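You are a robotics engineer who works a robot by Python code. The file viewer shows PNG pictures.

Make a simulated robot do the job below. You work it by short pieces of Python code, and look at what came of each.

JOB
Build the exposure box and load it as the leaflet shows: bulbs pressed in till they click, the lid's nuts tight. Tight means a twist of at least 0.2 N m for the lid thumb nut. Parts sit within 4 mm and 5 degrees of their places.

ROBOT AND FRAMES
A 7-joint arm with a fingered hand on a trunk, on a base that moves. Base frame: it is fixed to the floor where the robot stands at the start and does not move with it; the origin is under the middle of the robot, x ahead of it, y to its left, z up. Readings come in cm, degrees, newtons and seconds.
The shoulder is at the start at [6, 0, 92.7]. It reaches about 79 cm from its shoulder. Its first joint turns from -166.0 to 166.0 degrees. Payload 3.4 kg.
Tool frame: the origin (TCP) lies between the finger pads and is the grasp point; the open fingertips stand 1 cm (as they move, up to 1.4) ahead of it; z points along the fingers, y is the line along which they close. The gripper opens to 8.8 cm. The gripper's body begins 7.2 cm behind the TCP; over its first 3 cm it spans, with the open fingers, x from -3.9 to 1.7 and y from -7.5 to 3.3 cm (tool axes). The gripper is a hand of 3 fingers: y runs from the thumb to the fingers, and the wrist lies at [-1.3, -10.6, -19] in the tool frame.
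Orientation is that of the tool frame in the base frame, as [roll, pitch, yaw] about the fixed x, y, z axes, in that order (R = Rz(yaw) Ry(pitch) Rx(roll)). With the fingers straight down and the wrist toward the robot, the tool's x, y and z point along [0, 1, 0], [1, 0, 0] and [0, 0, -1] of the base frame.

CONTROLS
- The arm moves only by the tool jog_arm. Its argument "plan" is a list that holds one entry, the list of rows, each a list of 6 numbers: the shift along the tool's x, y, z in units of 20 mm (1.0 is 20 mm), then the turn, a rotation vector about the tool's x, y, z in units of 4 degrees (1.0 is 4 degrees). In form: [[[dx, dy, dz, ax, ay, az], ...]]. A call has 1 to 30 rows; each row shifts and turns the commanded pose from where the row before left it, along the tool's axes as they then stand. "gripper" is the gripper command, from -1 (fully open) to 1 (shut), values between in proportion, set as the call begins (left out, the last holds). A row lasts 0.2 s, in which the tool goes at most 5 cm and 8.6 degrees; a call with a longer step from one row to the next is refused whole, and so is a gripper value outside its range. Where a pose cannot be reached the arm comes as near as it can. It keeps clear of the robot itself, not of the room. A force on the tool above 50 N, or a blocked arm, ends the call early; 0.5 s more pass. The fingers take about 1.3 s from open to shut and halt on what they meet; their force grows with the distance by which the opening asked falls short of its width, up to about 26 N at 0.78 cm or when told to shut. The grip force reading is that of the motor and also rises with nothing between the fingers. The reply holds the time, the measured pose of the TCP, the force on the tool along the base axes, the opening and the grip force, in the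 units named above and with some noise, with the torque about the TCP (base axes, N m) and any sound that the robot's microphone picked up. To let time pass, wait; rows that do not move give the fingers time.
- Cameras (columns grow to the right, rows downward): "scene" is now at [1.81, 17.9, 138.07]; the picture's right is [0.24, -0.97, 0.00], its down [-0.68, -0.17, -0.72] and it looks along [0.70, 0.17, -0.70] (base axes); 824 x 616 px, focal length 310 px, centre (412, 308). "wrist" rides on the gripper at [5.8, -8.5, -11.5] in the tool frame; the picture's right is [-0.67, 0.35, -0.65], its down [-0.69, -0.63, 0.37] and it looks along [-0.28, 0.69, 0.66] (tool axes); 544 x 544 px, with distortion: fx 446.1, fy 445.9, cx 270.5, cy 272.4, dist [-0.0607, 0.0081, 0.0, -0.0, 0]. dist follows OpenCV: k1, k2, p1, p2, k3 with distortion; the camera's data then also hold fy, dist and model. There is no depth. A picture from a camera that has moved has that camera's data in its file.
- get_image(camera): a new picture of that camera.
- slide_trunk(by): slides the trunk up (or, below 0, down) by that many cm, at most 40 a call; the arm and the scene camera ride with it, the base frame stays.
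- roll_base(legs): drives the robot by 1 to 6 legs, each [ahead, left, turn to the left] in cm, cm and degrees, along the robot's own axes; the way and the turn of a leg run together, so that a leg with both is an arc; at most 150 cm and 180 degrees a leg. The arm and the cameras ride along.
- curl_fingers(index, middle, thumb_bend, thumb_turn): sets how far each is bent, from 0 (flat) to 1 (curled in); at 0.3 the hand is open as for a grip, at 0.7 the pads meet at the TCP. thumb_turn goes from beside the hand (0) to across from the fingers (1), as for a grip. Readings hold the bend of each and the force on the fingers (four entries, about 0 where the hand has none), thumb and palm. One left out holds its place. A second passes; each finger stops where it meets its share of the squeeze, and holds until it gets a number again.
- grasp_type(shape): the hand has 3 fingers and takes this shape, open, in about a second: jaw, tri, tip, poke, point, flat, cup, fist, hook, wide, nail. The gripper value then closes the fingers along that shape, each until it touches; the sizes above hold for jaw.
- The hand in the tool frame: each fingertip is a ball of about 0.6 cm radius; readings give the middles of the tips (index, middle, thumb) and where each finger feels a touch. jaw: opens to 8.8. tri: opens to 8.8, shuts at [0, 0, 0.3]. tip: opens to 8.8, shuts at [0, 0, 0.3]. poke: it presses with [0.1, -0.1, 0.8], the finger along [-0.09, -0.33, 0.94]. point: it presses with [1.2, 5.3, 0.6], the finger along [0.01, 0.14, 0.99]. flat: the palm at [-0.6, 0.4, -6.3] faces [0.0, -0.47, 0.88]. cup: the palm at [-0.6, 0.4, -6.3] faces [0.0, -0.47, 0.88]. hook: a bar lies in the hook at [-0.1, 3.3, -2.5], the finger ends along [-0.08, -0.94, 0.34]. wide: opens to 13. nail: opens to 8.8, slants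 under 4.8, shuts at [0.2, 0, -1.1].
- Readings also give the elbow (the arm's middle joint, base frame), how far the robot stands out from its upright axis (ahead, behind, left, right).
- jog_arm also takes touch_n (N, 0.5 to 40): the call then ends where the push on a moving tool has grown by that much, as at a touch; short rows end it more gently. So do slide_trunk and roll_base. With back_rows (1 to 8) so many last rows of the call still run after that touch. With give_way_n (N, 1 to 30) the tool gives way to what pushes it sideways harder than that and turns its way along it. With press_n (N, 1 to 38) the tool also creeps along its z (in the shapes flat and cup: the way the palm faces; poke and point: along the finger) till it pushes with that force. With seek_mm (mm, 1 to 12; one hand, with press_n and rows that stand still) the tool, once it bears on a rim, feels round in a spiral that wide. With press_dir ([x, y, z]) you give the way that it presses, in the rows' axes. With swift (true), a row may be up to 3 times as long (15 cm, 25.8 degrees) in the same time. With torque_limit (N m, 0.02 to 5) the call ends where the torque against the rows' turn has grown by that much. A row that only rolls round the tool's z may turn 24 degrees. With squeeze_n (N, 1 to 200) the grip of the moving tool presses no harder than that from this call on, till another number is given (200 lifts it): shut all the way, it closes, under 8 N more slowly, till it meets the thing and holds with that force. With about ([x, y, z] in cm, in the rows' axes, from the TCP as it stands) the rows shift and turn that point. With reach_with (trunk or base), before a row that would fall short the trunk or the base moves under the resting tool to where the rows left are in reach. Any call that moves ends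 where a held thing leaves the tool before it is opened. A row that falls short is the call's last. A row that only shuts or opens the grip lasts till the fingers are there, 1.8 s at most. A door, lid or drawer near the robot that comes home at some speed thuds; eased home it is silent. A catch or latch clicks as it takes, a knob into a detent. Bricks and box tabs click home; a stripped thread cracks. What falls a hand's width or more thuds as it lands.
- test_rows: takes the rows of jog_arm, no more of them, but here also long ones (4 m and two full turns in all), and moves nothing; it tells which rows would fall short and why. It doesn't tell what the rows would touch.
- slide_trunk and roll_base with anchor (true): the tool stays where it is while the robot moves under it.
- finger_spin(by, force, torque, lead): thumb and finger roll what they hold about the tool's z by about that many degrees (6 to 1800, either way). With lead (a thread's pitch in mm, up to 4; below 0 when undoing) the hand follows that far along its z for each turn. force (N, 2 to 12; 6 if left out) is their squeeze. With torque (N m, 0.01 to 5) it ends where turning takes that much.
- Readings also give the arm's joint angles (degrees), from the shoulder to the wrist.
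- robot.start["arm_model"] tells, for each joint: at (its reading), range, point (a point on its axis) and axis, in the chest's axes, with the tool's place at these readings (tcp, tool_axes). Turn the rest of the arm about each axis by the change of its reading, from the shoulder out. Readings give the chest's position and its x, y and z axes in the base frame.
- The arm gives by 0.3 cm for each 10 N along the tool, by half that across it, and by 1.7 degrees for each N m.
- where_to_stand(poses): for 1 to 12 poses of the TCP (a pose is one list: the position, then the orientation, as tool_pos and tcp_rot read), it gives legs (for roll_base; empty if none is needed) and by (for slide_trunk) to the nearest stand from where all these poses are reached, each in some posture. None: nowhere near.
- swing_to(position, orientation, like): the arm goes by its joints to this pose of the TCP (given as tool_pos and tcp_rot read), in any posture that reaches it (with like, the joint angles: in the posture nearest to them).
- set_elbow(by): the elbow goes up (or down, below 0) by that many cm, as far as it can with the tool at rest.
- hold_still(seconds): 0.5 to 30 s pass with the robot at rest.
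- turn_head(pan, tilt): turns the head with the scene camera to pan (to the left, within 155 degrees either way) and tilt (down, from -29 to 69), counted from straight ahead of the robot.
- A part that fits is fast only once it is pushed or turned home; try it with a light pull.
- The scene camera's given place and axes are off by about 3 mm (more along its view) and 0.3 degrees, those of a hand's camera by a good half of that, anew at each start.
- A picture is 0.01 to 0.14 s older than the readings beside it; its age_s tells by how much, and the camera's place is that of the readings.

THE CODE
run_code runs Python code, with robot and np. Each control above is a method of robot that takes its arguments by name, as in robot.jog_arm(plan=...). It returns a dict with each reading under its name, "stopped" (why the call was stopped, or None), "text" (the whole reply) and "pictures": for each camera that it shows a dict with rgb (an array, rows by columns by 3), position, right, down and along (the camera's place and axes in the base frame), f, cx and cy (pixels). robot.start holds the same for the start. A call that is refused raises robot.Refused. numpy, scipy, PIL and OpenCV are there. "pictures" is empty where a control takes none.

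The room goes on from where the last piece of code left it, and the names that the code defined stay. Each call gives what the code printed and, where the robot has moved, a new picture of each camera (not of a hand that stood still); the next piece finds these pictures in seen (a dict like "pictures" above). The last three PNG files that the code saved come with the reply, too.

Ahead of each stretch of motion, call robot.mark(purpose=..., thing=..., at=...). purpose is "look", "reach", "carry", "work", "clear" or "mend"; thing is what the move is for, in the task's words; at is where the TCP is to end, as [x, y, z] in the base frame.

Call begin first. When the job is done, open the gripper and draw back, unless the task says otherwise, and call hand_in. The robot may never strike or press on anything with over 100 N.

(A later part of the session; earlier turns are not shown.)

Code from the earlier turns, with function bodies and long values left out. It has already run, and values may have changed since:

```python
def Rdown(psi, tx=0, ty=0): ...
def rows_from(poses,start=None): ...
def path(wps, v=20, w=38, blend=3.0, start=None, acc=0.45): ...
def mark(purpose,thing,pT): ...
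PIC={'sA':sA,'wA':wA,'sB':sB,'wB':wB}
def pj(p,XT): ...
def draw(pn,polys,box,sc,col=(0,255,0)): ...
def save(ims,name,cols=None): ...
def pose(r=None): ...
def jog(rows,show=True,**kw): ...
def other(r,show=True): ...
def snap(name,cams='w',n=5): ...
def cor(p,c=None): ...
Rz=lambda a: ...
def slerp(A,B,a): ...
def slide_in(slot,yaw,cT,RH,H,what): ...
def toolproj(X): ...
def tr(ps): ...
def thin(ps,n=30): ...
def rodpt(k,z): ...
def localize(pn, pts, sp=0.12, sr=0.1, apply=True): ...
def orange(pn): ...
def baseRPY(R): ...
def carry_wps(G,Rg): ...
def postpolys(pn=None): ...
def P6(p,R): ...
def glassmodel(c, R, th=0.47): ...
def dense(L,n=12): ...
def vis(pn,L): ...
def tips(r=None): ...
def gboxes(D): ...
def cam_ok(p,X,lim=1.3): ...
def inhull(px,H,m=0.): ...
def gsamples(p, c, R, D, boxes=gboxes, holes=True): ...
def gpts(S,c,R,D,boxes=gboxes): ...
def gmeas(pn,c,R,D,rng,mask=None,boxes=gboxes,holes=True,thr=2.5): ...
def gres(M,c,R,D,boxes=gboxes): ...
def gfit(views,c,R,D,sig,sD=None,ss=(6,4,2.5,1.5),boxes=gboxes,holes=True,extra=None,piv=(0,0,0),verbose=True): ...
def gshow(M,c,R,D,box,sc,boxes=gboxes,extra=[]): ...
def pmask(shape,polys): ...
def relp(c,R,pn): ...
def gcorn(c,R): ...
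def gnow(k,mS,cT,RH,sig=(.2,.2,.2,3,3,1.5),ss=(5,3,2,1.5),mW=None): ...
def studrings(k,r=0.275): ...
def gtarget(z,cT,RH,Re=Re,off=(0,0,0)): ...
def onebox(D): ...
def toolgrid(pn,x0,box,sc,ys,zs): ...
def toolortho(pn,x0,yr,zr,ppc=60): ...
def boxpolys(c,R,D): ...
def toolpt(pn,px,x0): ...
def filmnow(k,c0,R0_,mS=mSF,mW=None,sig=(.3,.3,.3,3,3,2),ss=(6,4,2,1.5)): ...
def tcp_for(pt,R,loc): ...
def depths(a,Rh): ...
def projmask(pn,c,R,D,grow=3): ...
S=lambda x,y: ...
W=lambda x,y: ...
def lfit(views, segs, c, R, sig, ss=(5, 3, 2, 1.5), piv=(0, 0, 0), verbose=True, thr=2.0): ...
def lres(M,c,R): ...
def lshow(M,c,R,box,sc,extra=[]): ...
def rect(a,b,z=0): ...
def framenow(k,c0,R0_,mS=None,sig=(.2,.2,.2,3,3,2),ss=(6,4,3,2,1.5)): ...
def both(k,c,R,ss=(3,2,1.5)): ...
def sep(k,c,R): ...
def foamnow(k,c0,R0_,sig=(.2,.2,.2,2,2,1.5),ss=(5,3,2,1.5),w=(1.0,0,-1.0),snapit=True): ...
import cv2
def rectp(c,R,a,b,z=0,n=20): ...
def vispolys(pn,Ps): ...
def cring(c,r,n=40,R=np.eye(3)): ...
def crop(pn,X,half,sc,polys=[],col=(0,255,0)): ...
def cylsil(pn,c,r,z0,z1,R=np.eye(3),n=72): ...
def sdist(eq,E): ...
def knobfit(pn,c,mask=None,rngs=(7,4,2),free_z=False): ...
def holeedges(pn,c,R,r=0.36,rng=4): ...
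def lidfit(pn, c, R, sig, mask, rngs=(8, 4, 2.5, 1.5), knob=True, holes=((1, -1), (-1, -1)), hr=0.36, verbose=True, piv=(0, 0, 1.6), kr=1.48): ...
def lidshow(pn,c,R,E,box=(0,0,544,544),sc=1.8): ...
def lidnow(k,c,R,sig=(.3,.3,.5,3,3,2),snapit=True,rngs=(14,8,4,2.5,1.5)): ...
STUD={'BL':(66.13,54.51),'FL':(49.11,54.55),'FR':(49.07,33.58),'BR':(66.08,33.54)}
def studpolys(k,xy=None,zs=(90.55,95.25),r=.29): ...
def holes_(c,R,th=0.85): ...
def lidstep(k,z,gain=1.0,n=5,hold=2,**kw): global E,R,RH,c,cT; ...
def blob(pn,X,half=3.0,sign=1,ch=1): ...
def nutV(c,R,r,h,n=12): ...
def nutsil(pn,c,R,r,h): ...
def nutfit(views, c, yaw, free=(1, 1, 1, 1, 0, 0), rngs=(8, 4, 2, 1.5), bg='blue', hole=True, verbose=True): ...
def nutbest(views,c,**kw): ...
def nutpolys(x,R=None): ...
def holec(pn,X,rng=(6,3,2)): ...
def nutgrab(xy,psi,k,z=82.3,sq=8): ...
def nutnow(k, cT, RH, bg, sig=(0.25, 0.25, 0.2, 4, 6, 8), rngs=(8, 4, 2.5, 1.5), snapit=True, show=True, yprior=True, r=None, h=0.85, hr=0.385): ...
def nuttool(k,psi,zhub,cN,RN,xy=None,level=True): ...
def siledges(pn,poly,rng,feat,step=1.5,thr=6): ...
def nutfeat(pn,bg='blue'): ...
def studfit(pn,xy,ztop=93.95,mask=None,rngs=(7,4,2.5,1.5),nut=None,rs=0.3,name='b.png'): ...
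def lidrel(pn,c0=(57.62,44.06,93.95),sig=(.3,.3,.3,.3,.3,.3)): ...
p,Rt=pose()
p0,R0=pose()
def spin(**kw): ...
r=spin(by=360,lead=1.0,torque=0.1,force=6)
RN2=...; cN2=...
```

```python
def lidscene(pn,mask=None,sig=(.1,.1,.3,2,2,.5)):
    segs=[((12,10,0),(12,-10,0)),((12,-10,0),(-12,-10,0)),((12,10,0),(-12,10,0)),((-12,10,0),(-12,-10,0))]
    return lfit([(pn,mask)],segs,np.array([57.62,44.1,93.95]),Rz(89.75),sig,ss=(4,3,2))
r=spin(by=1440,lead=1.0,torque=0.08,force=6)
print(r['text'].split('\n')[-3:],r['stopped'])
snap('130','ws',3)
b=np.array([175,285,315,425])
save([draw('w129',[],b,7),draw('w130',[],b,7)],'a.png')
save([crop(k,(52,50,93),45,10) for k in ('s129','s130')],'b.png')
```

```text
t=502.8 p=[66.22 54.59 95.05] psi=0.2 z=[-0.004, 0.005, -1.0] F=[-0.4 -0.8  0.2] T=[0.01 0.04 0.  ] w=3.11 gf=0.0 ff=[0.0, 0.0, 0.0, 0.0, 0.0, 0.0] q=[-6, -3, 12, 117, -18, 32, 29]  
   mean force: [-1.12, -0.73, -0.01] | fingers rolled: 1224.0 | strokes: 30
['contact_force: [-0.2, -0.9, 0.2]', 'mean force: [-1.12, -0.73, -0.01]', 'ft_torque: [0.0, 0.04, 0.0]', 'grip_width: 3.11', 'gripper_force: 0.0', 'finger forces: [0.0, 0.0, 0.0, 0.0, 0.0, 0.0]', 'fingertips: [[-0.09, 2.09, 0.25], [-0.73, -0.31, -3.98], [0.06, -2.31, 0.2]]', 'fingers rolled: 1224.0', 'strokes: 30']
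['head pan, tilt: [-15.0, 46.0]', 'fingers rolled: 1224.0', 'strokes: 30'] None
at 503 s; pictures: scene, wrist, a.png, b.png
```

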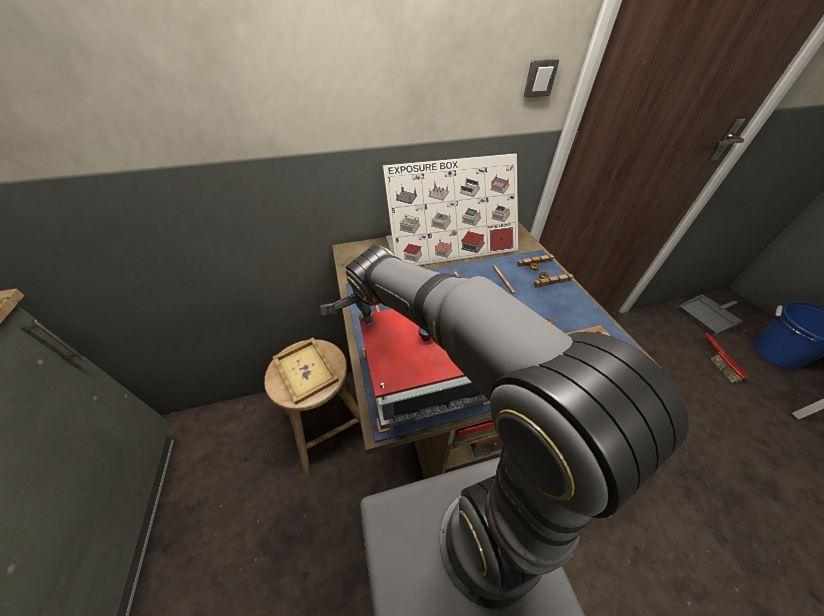

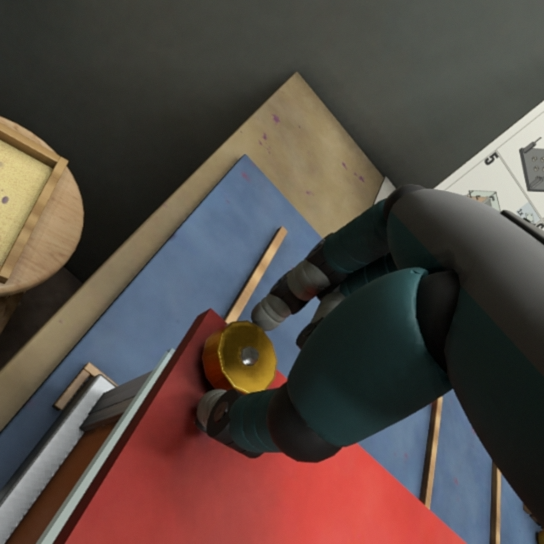

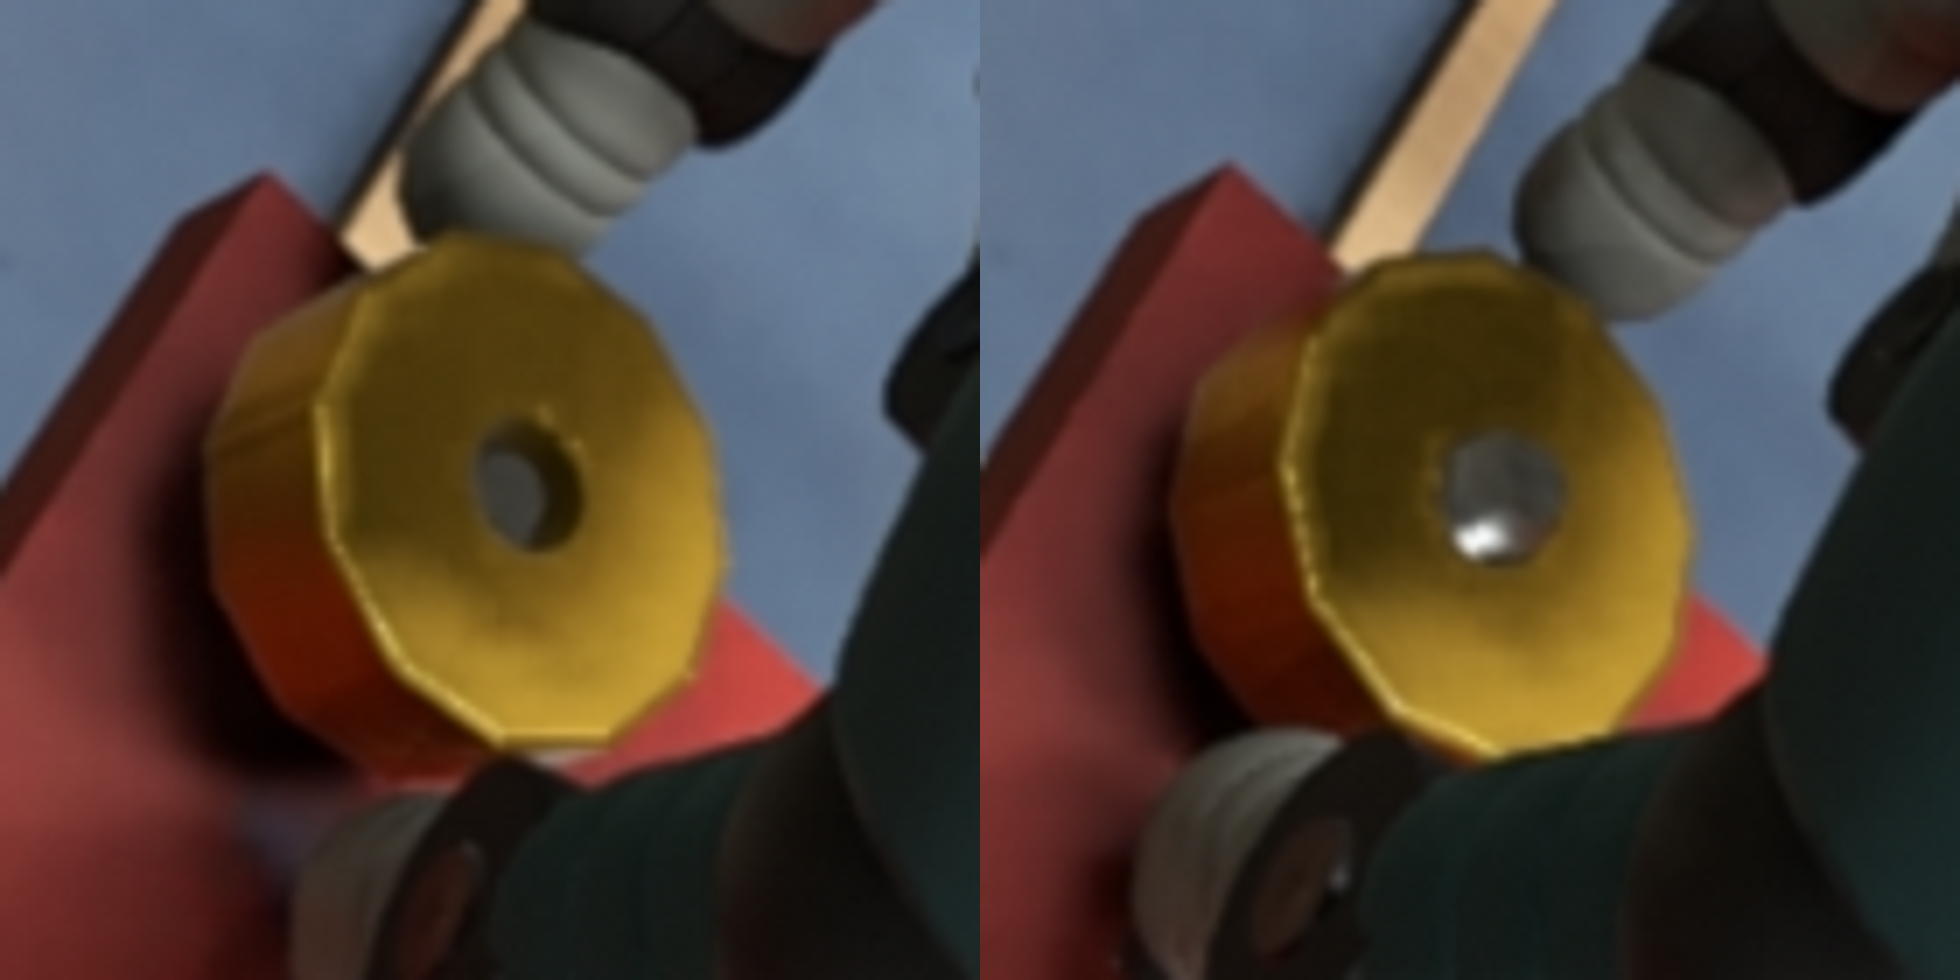

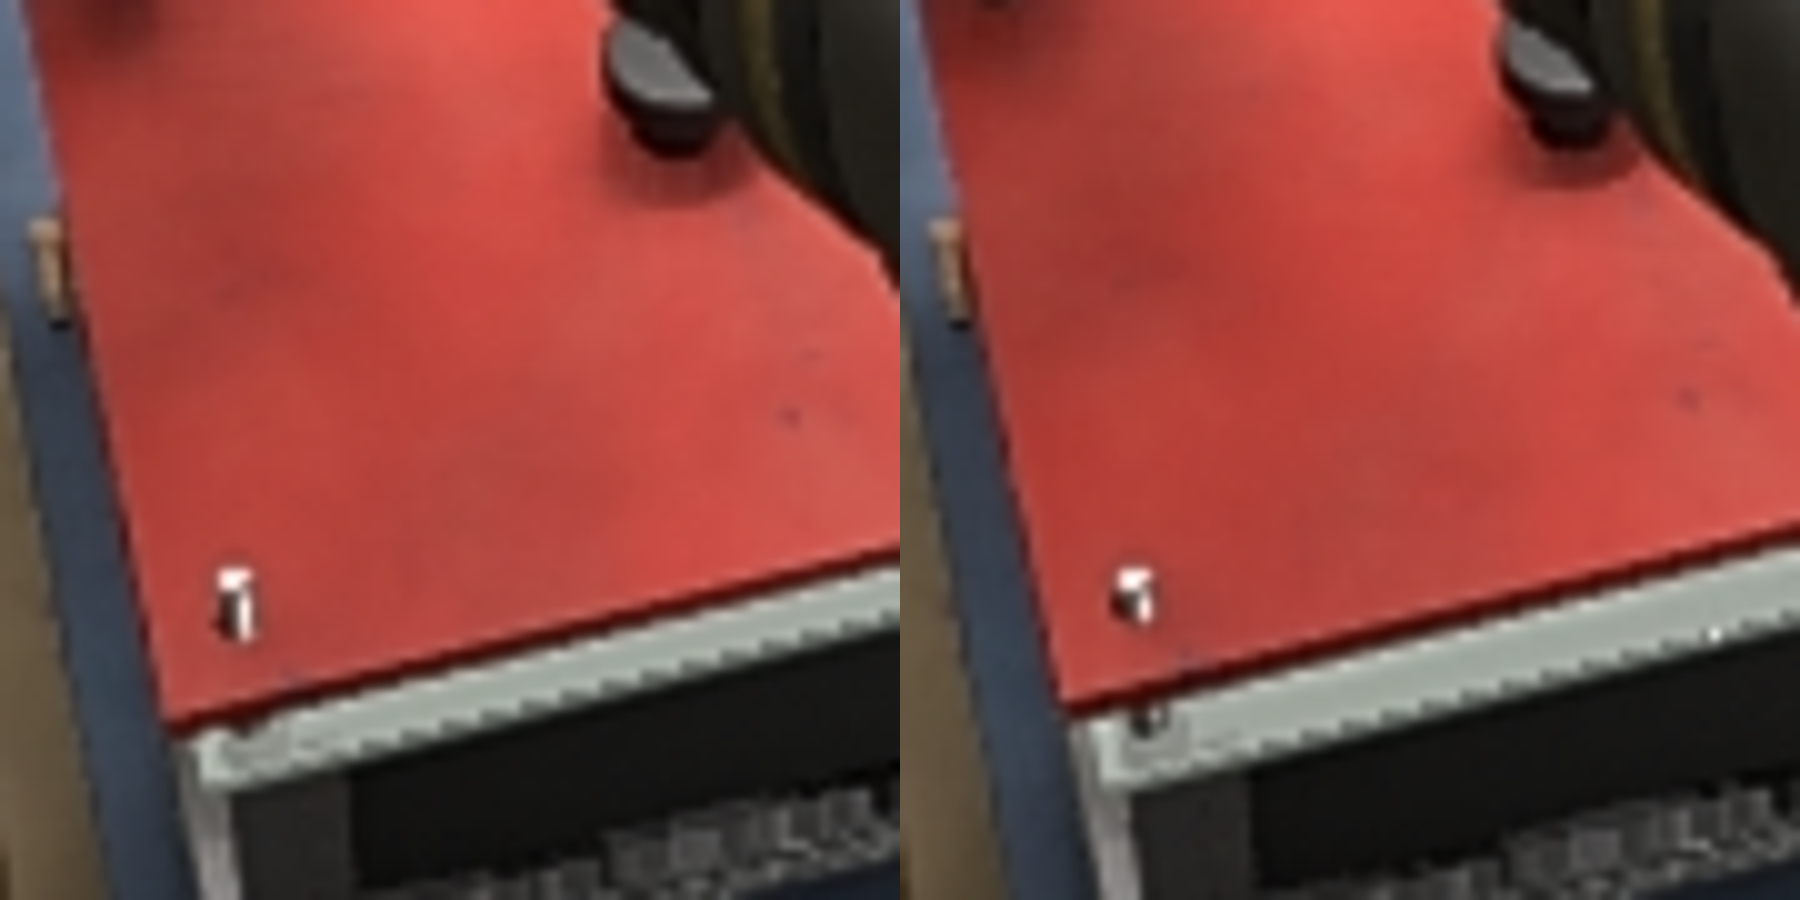

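```python
mS2=pmask((616,824),[[(335,220),(400,220),(700,330),(700,450),(470,400),(455,362),(420,338),(412,322),(378,326),(335,326)]])
def lidtilt(pn,mask,wn=None,wmask=None):
    segs=[((12,10,0),(12,-10,0),'s'),((12,-10,0),(-12,-10,0)),((12,10,0),(-12,10,0),'s'),((-12,10,0),(-12,-10,0),'s')]
    v=[(pn,mask)]+([(wn,wmask)] if wn else [])
    c,R,Ms=lfit(v,segs,LC0,LR0,(.02,.02,.5,3,3,.05),ss=(5,3,2));print({k:round(float(h[2]),2) for k,h in holes_(c,R,0).items()});return c,R,Ms
LC0,LR0,Ms=lfit([('s123',None)],[((12,10,0),(12,-10,0)),((12,-10,0),(-12,-10,0)),((12,10,0),(-12,10,0)),((-12,10,0),(-12,-10,0))],np.array([57.62,44.1,93.95]),Rz(89.75),(.2,.2,.02,.05,.05,.5),ss=(3,2,2))
for k in ('s125','s128','s129','s130'): c,R,Ms=lidtilt(k,mS2)
save([lshow(Ms[0],c,R,np.array([345,290,505,420]),7)],'b.png')
# lid corner in the hand camera, against the still glass corner
def cornerpx(pn,guess): 
    g=cv2.cvtColor(PIC[pn]['rgb'],cv2.COLOR_RGB2GRAY);I=PIC[pn]['rgb'].astype(np.float32);f=I[...,0]-I[...,2]
    return cv2.cornerSubPix(f,np.array([[guess]],np.float32),(4,4),(-1,-1),(3,40,.001))[0,0]
for pn,g in (('w128',(209,311)),('w129',(213,310)),('w130',(211,308))):
    a=cornerpx(pn,g);print(pn,a,np.atleast_2d(pj(cor(PIC[pn]),np.array([[67.66,56.0,93.95],[67.66,56.0,93.75]]))),PIC[pn]['tool'][0])
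```

```text
c [57.6  44.09 93.96] yaw 89.63 n [-0.0, 0.0, 1.0] res [('s123', 291, 0.08)] sd [0.02 0.03 0.02 0.05 0.05 0.14]
c [57.6  44.09 93.57] yaw 89.63 n [-0.038, 0.002, 0.999] res [('s125', 111, 0.07)] sd [0.02 0.02 0.35 2.15 0.78 0.05]
{'BL': 93.87, 'FL': 93.22, 'FR': 93.26, 'BR': 93.91}
c [57.6  44.09 93.56] yaw 89.63 n [-0.037, 0.002, 0.999] res [('s128', 111, 0.07)] sd [0.02 0.02 0.35 2.15 0.78 0.05]
{'BL': 93.86, 'FL': 93.23, 'FR': 93.26, 'BR': 93.9}
c [57.6  44.09 93.57] yaw 89.63 n [-0.038, 0.005, 0.999] res [('s129', 112, 0.07)] sd [0.02 0.02 0.35 2.15 0.77 0.05]
{'BL': 93.85, 'FL': 93.2, 'FR': 93.3, 'BR': 93.94}
c [57.6  44.1  93.83] yaw 89.63 n [-0.0, 0.01, 1.0] res [('s130', 112, 0.11)] sd [0.02 0.02 0.36 2.07 0.72 0.05]
{'BL': 93.73, 'FL': 93.73, 'FR': 93.93, 'BR': 93.94}
w128 [208.89 310.4 ] [[209.23 308.85]
 [206.29 310.5 ]] [66.29 54.39 95.49]
w129 [212.89 309.  ] [[210.94 308.27]
 [207.99 309.92]] [66.22 54.44 95.48]
w130 [210.36 307.84] [[220.01 306.79]
 [216.94 308.48]] [66.23 54.56 95.03]
at 503 s; pictures: b.png
```

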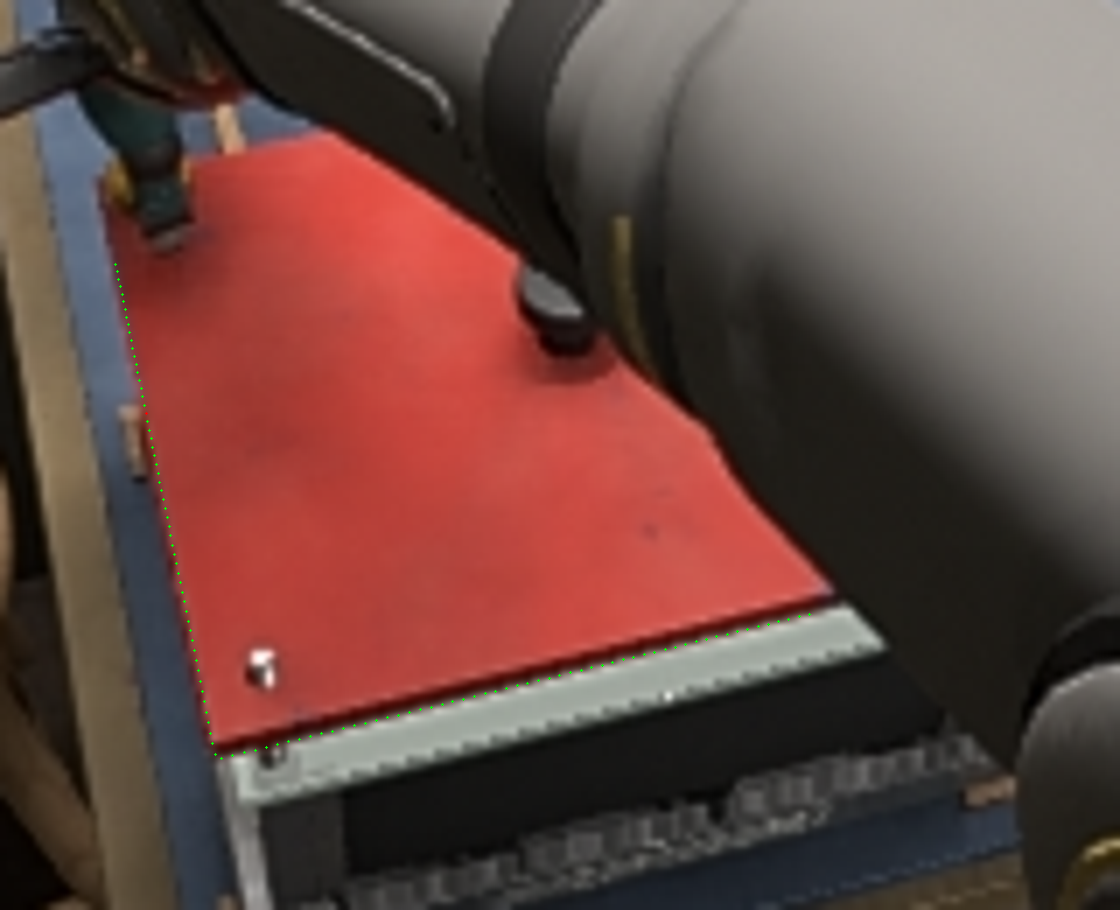

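```python
p0,R0=pose();mark('mend','lid thumb nut',p0+[0,0,.3])
r=spin(by=-1000,lead=-1.0,force=6)
print(r['stopped'])
snap('131','ws',3)
c,R,Ms=lidtilt('s131',mS2)
b=np.array([175,285,315,425])
save([draw('w129',[],b,7),draw('w131',[],b,7)],'a.png')
save([crop(k,(52,50,93),45,10) for k in ('s129','s131')],'b.png')
```

```text
t=571.5 p=[66.17 54.23 95.36] psi=-19.6 z=[0.003, 0.004, -1.0] F=[-0.1 -0.8 -0.6] T=[ 0.04 -0.02  0.02] w=2.80 gf=0.1 ff=[0.0, 0.0, 0.0, 0.0, 0.0, 0.0] q=[-7, -1, 17, 113, -35, 44, 64]  
   mean force: [-0.15, 0.12, -0.27] | fingers rolled: -280.0 | strokes: 7
['contact_force: [0.1, -0.8, -0.6]', 'mean force: [-0.15, 0.12, -0.27]', 'ft_torque: [0.04, -0.01, 0.02]', 'grip_width: 2.8', 'gripper_force: 0.1', 'finger forces: [0.0, 0.0, 0.0, 0.0, 0.0, 0.0]', 'fingertips: [[0.02, 2.17, 0.37], [-0.66, -0.42, -3.85], [-0.02, -2.22, 0.29]]', 'fingers rolled: -280.0', 'strokes: 7']
None
c [57.6  44.09 93.71] yaw 89.63 n [-0.027, -0.001, 1.0] res [('s131', 109, 0.09)] sd [0.02 0.02 0.35 2.13 0.77 0.05]
{'BL': 93.95, 'FL': 93.49, 'FR': 93.47, 'BR': 93.93}
at 571 s; pictures: scene, wrist, a.png, b.png
```

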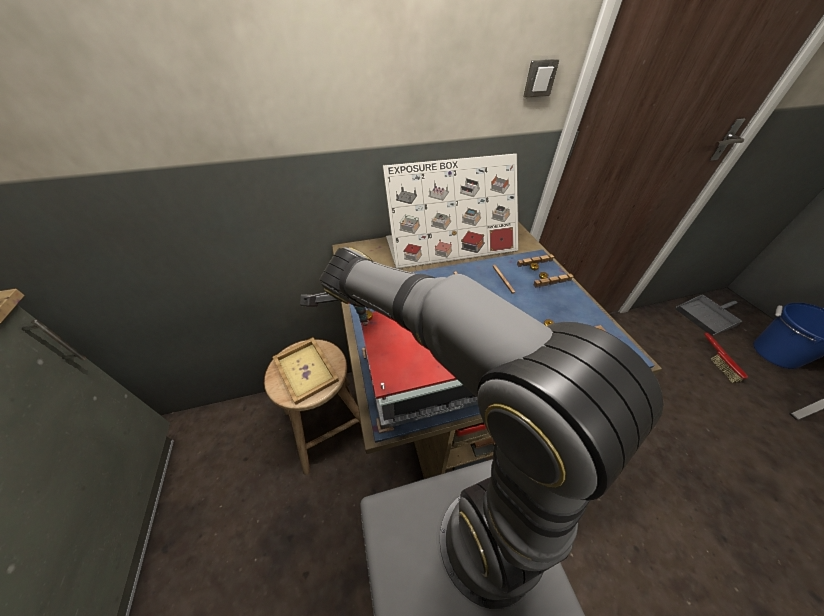

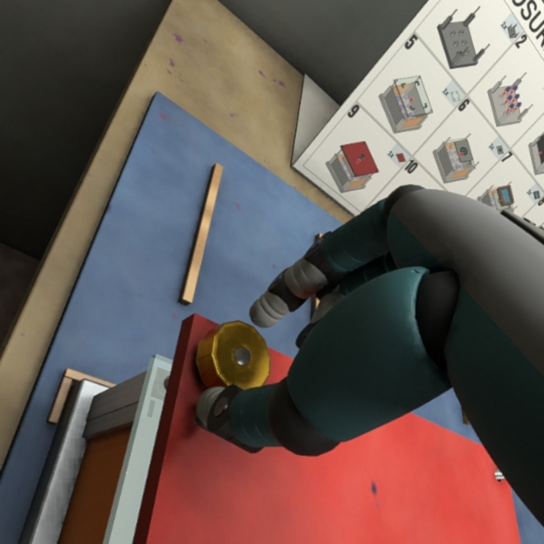

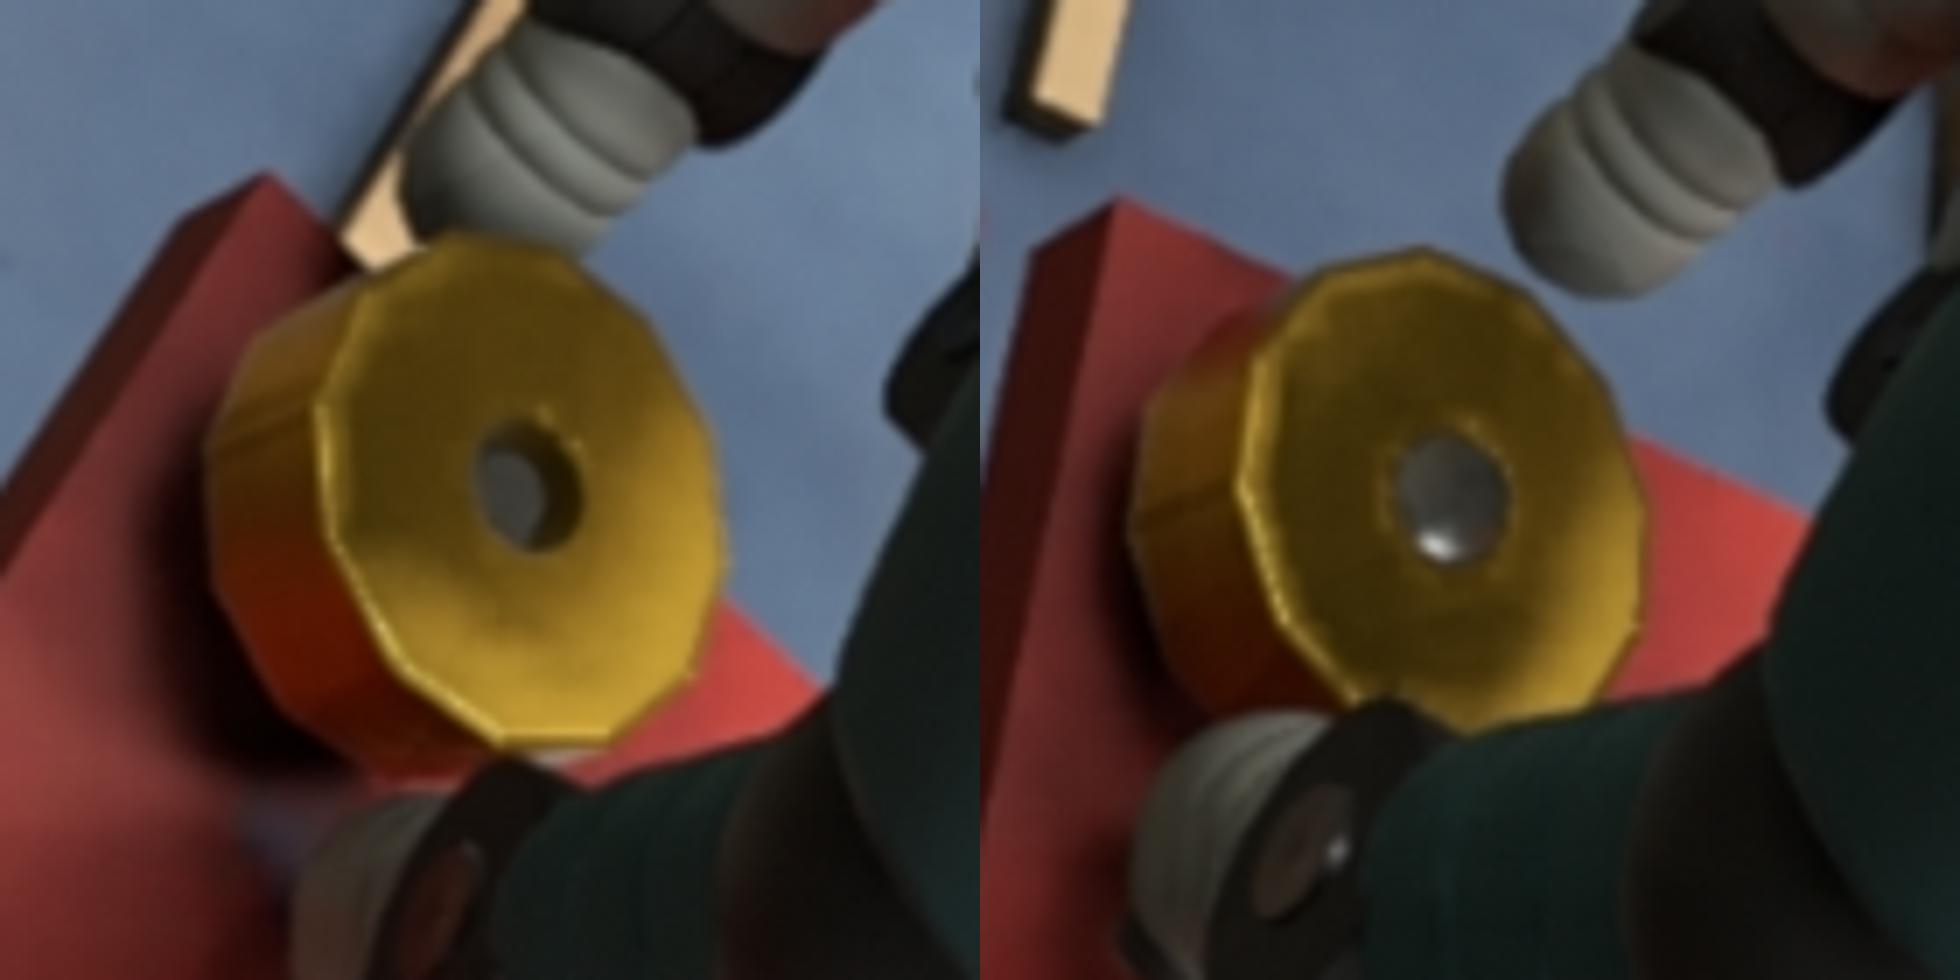

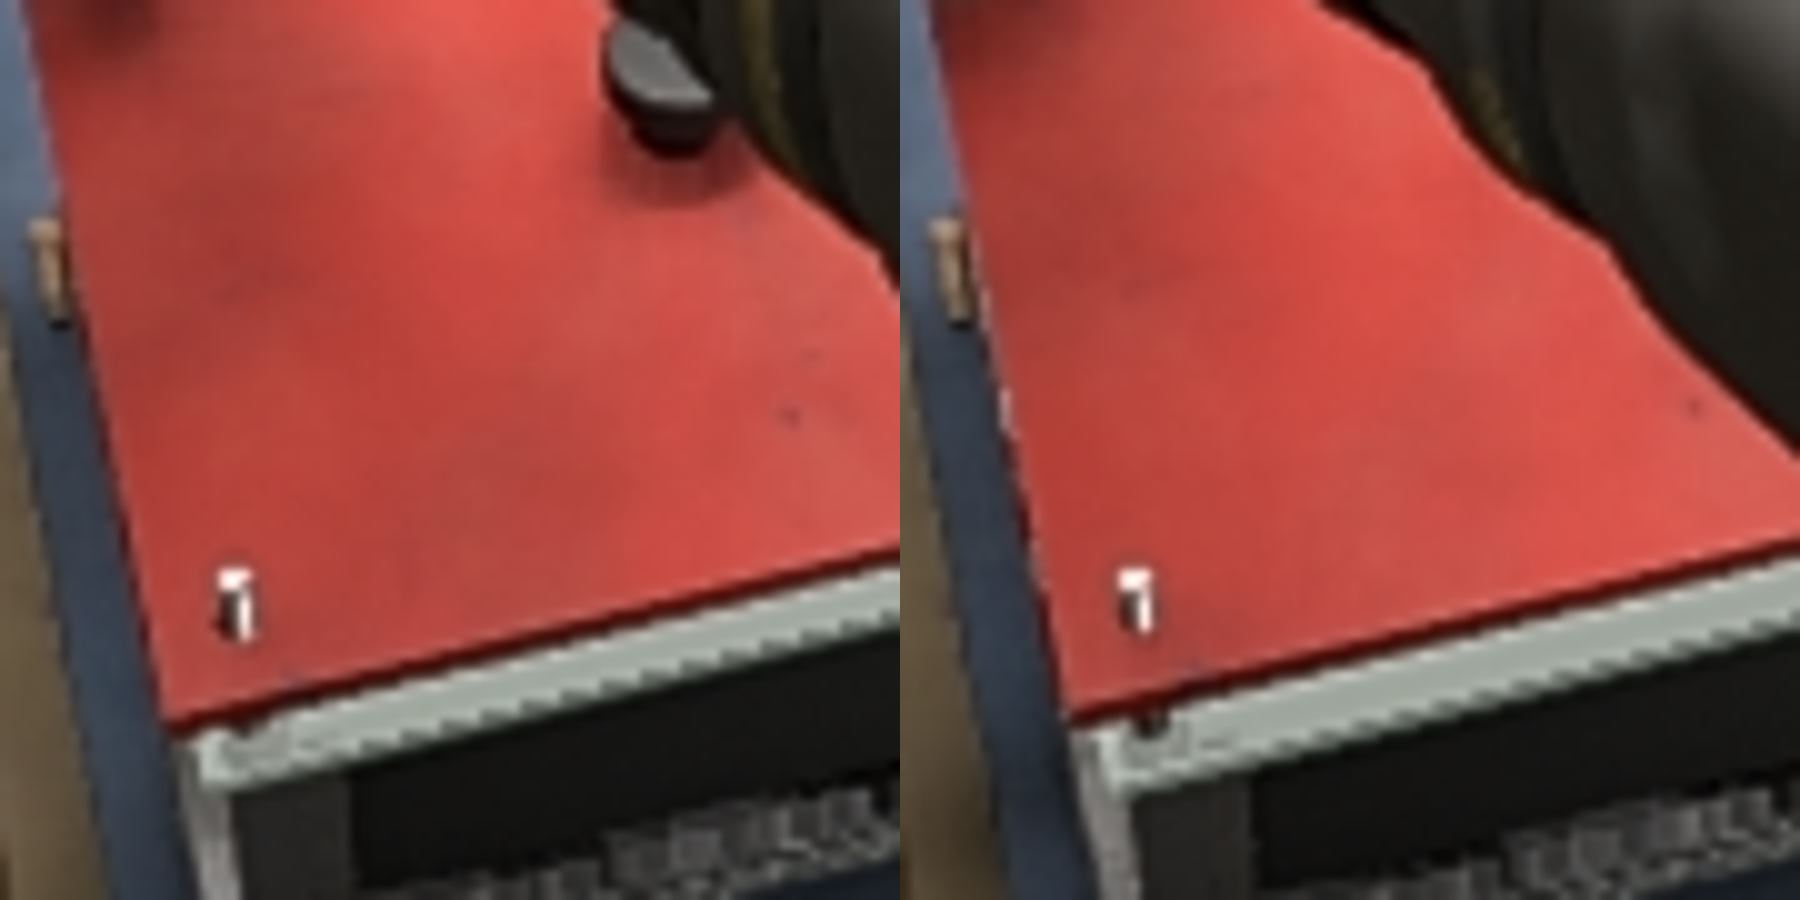

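```python
print(r['text']); print({k:v for k,v in r.items() if k not in('text','pictures')})
mOpen=np.zeros((544,544),np.uint8)
def nutz(pn,k,z0=95.45,yaw=(0,10,20)):
    # nut on its stud: level; fit u,v,z,yaw with the outline, and the stud's top disc separately
    return nutbest([pn],(*STUD[k],z0),free=(.3,.3,1,1,0,0),bg='any',hole=False,rngs=(8,4,2,1.5))
NH=0.88
for pn in ('w129','w130','w131'): nutz(pn,'BL')
```

```text
time: 571.5
tool_pos: [49.76, 69.6, 95.36]
tcp_rot: [179.9, -0.3, 85.5]
contact_force: [0.1, -0.8, -0.6]
mean force: [-0.15, 0.12, -0.27]
ft_torque: [0.04, -0.01, 0.02]
grip_width: 2.8
gripper_force: 0.1
shape: tip
bend: [0.54, 0.93, 0.57, 1.0]
finger forces: [0.0, 0.0, 0.0, 0.0, 0.0, 0.0]
fingertips: [[0.02, 2.17, 0.37], [-0.66, -0.42, -3.85], [-0.02, -2.22, 0.29]]
joint angles: [-7.0, -0.9, 16.7, 113.4, -35.4, 44.2, 63.9]
elbow: [15.46, 50.5, 122.93]
trunk travel left (down, up): [-44.3, 14.7]
robot x, y, heading: [7.09, 47.1, 14.7]
stands out: [50.9, 26.7, 28.0, 27.4]
chest position: [7.39, 47.12, 97.1]
chest axes: [[0.967, 0.2549, 0.0005], [-0.2549, 0.967, -0.0007], [-0.0006, 0.0006, 1.0]]
head pan, tilt: [-15.0, 46.0]
fingers rolled: -280.0
strokes: 7
{'stopped': None, 'time': 571.5, 'tool_pos': [49.76, 69.6, 95.36], 'tcp_rot': [179.9, -0.3, 85.5], 'contact_force': [0.1, -0.8, -0.6], 'mean force': [-0.15, 0.12, -0.27], 'ft_torque': [0.04, -0.01, 0.02], 'grip_width': 2.8, 'gripper_force': 0.1, 'shape': 'tip', 'bend': [0.54, 0.93, 0.57, 1.0], 'finger forces': [0.0, 0.0, 0.0, 0.0, 0.0, 0.0], 'fingertips': [[0.02, 2.17, 0.37], [-0.66, -0.42, -3.85], [-0.02, -2.22, 0.29]], 'joint angles': [-7.0, -0.9, 16.7, 113.4, -35.4, 44.2, 63.9], 'elbow': [15.46, 50.5, 122.93], 'trunk travel left (down, up)': [-44.3, 14.7], 'robot x, y, heading': [7.09, 47.1, 14.7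], 'stands out': [50.9, 26.7, 28.0, 27.4], 'chest position': [7.39, 47.12, 97.1], 'chest axes': [[0.967, 0.2549, 0.0005], [-0.2549, 0.967, -0.0007], [-0.0006, 0.0006, 1.0]], 'head pan, tilt': [-15.0, 46.0], 'fingers rolled': -280.0, 'strokes': 7}
['w129'] [66.08 54.52 95.64 20.96  1.3   0.88] 0.279
['w130'] [66.22 54.48 95.73  1.93  1.3   0.88] 0.369
['w131'] [66.07 54.46 95.18 17.32  1.3   0.88] 0.344
at 571 s; pictures: none, as the robot has not moved
```

```python
p0,R0=pose();pt=np.array([66.12,54.48,95.22])-R0@[0.03,-0.1,0];print(p0,pt)
mark('mend','lid thumb nut',pt)
r=jog(rows_from([(pt,R0)]))
r=spin(by=-280,force=6)
snap('132','ws',3)
c,R,Ms=lidtilt('s132',mS2)
b=np.array([175,285,315,425])
save([draw('w131',[],b,7),draw('w132',[],b,7)],'a.png')
save([crop(k,(52,50,93),45,10) for k in ('s129','s132')],'b.png')
```

```text
[66.15 54.29 95.43] [66.2  54.42 95.22]
t=572.2 p=[66.34 54.5  95.1 ] psi=-19.6 z=[0.003, 0.004, -1.0] F=[0.  0.  0.1] T=[0.01 0.02 0.03] w=2.80 gf=0.1 ff=[0.1, 0.0, 0.1, 0.1, 0.0, 0.1] q=[-7, 0, 17, 113, -36, 44, 64]  
   joints allow a turn about the tool's z of: [110.0, -20.0]
   est [66.25 54.43 95.18] psi -19.64 innov [ 0.09  0.03 -0.08] [-0.02  0.01  0.  ]
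t=593.1 p=[66.28 54.47 95.08] psi=-19.6 z=[0.003, 0.004, -1.0] F=[ 0.8 -0.1  0.1] T=[ 0.03 -0.03  0.01] w=2.74 gf=0.1 ff=[0.0, 0.0, 0.1, 0.0, 0.0, 0.0] q=[-7, -1, 17, 114, -36, 44, 64]  
   mean force: [-0.12, -0.02, -0.04] | fingers rolled: -277.0 | strokes: 9
['contact_force: [0.8, 0.1, 0.1]', 'mean force: [-0.12, -0.02, -0.04]', 'ft_torque: [0.04, -0.02, 0.01]', 'grip_width: 2.74', 'gripper_force: 0.1', 'finger forces: [0.0, 0.0, 0.1, 0.0, 0.0, 0.0]', 'fingertips: [[0.15, 1.87, 0.36], [-0.71, -0.34, -4.26], [-0.01, -2.11, 0.14]]', 'fingers rolled: -277.0', 'strokes: 9']
c [57.6  44.09 93.94] yaw 89.63 n [-0.004, -0.001, 1.0] res [('s132', 107, 0.1)] sd [0.02 0.02 0.36 2.08 0.79 0.05]
{'BL': 93.99, 'FL': 93.92, 'FR': 93.89, 'BR': 93.96}
at 593 s; pictures: scene, wrist, a.png, b.png
```

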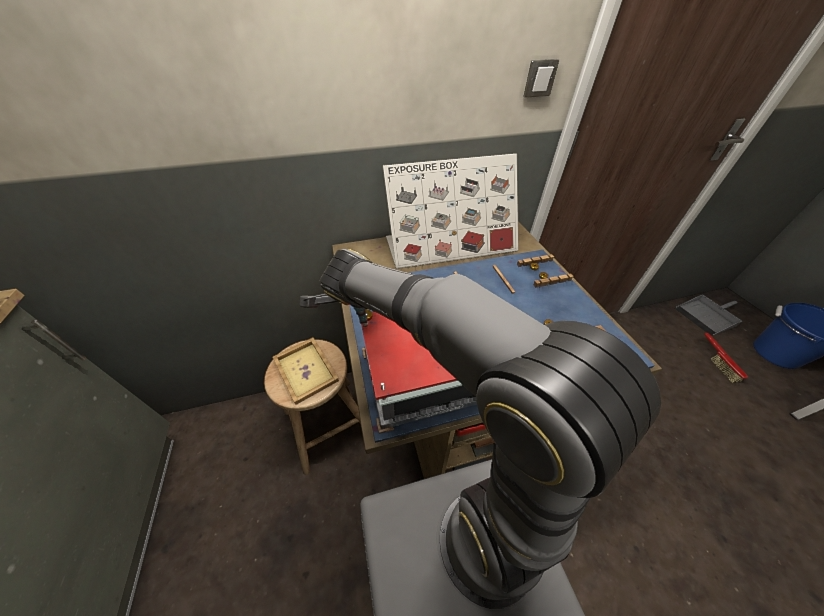

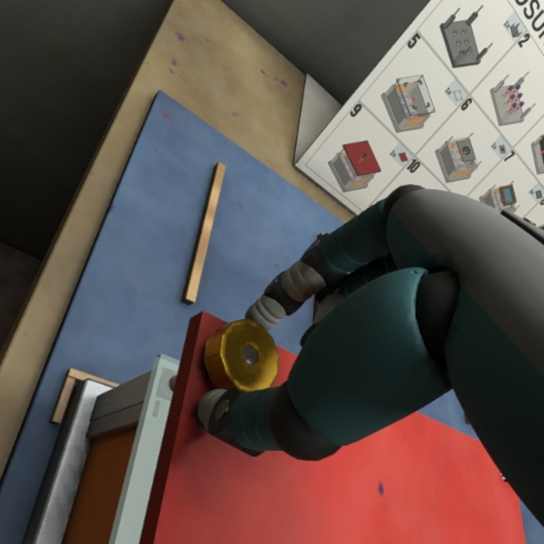

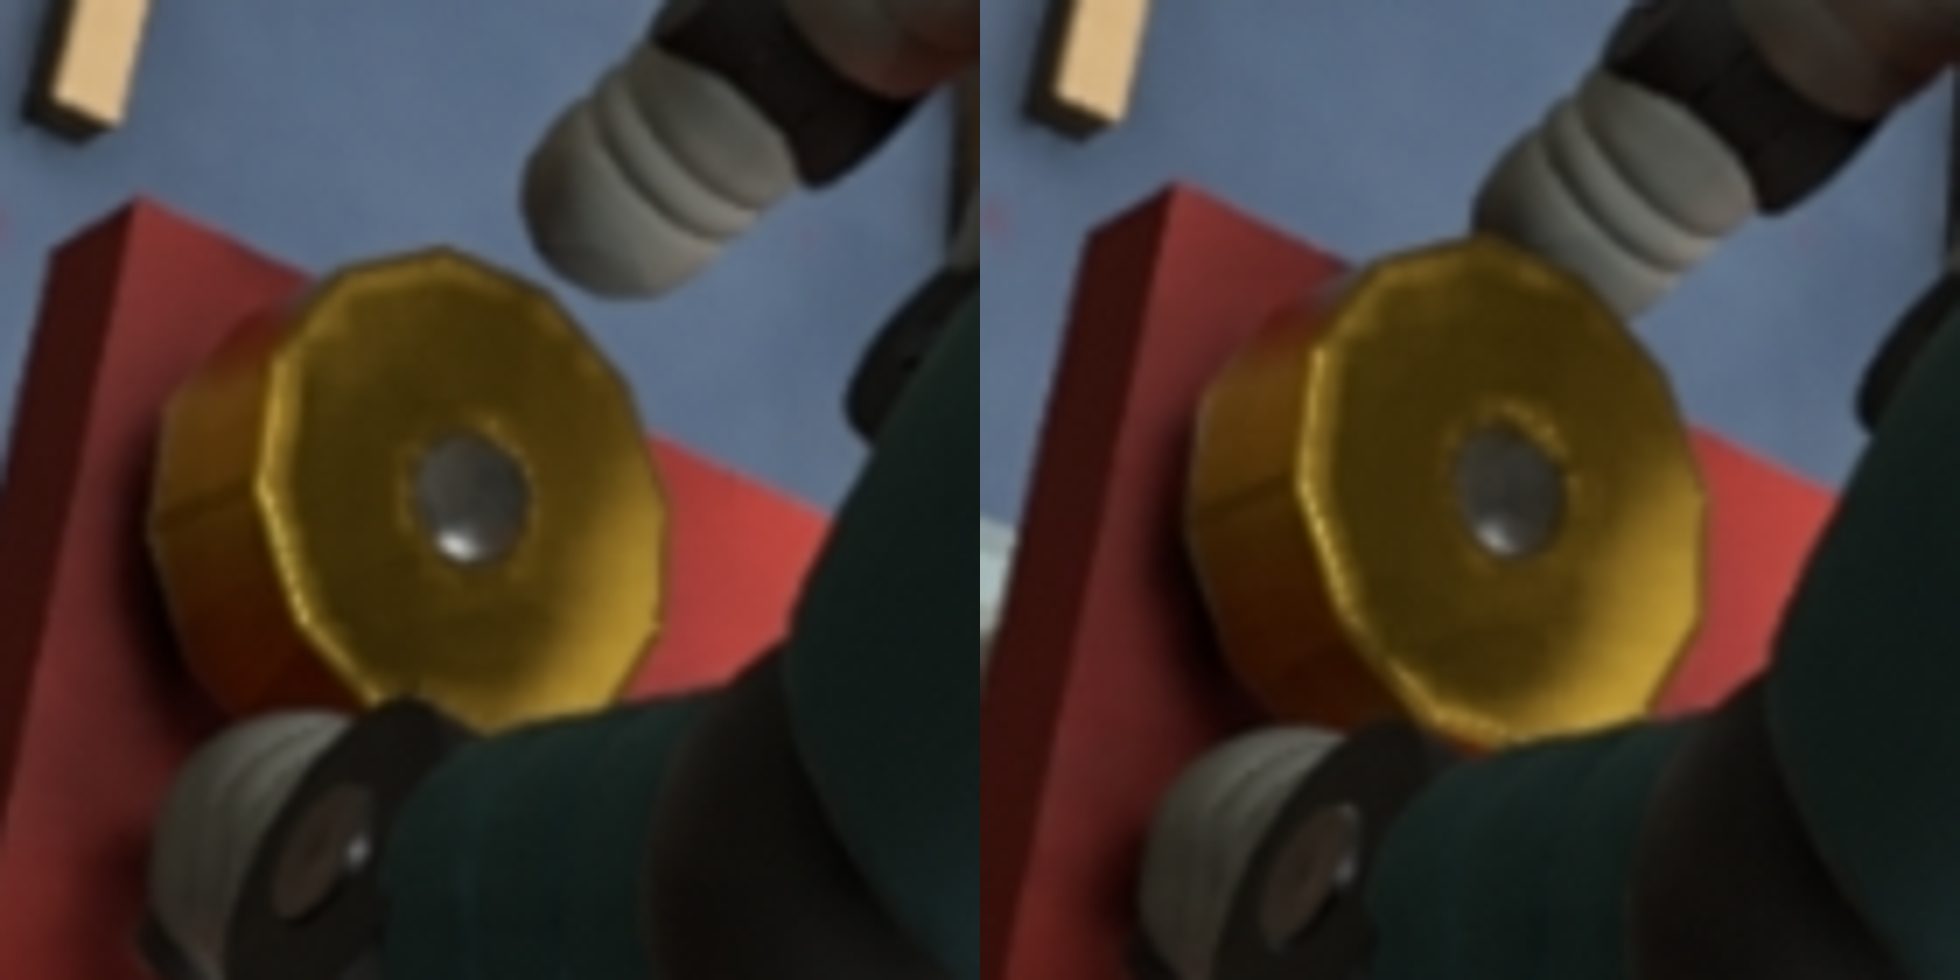

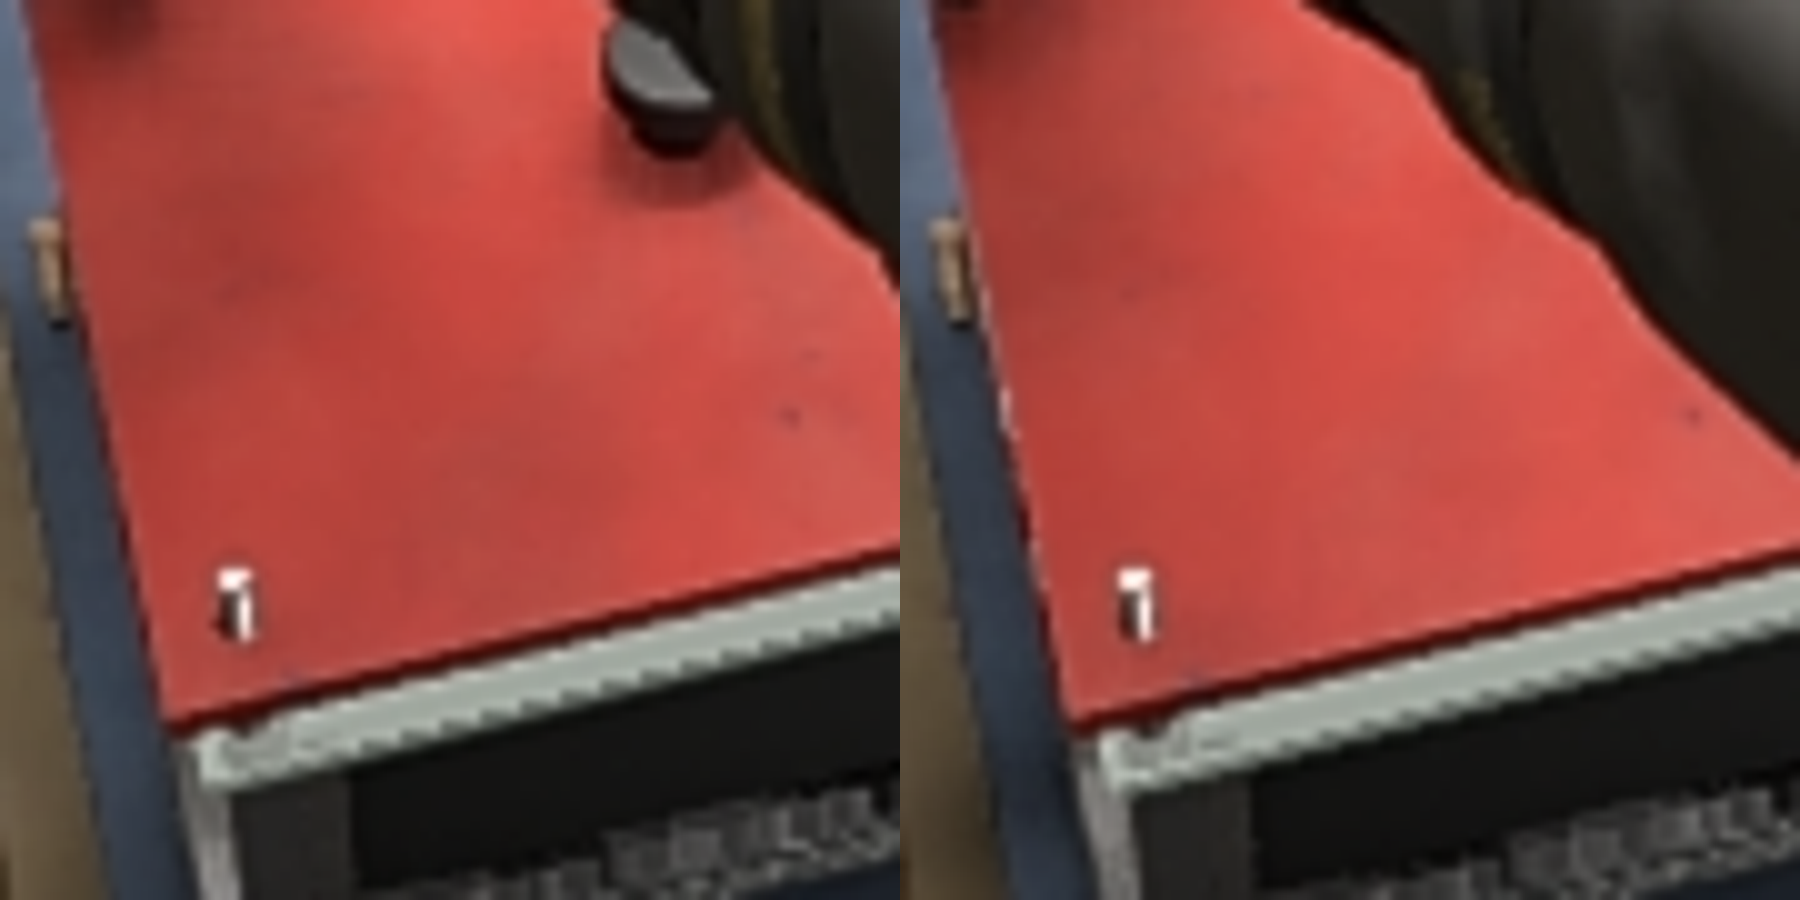

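```python
p0,R0=pose();psi2=18.4;Rg=Rdown(psi2,0,0);ph=np.array([62.95,8.85,85.4])
mark('reach','lid thumb nut',ph)
wps=[(p0+[0,0,2.2],R0),(np.array([66,48,99.6]),slerp(R0,Rg,.15)),(np.array([65,29,99.6]),slerp(R0,Rg,.6)),(np.array([63.5,15,94]),Rg),(ph+[0,0,2.5],Rg),(ph,Rg)]
ps=path(wps,22,38,3,acc=.6);print(len(ps),tr(ps))
r=jog([[0]*6]+rows_from(ps)+[[0]*6],gripper=0.08)
snap('133','ws',3)
xa=nutbest(['w133'],(62.88,8.88,82.40),free=(1,1,.02,1,0,0),rngs=(8,4,2,1.5),bg='any')
save([crop('w133',xa[:3],50,8,nutpolys(xa))],'a.png')
```

```text
16 every row is in reach
t=598.1 p=[62.99  8.95 85.58] psi=18.3 z=[0.007, 0.001, -1.0] F=[-0.1 -0.7  0.1] T=[-0.01 -0.02 -0.01] w=3.76 gf=0.0 ff=[0.0, 0.0, 0.1, 0.0, 0.0, 0.0] q=[34, 41, -30, 79, 62, 68, -102]  
   joints allow a turn about the tool's z of: [180.0, -50.0]
   est [62.99  8.93 85.49] psi 18.29 innov [0.05 0.11 0.11] [-0.32 -0.06  0.13]
['w133'] [63.09  8.85 82.21  4.09  1.3   0.88] 0.219
at 598 s; pictures: scene, wrist, a.png
```

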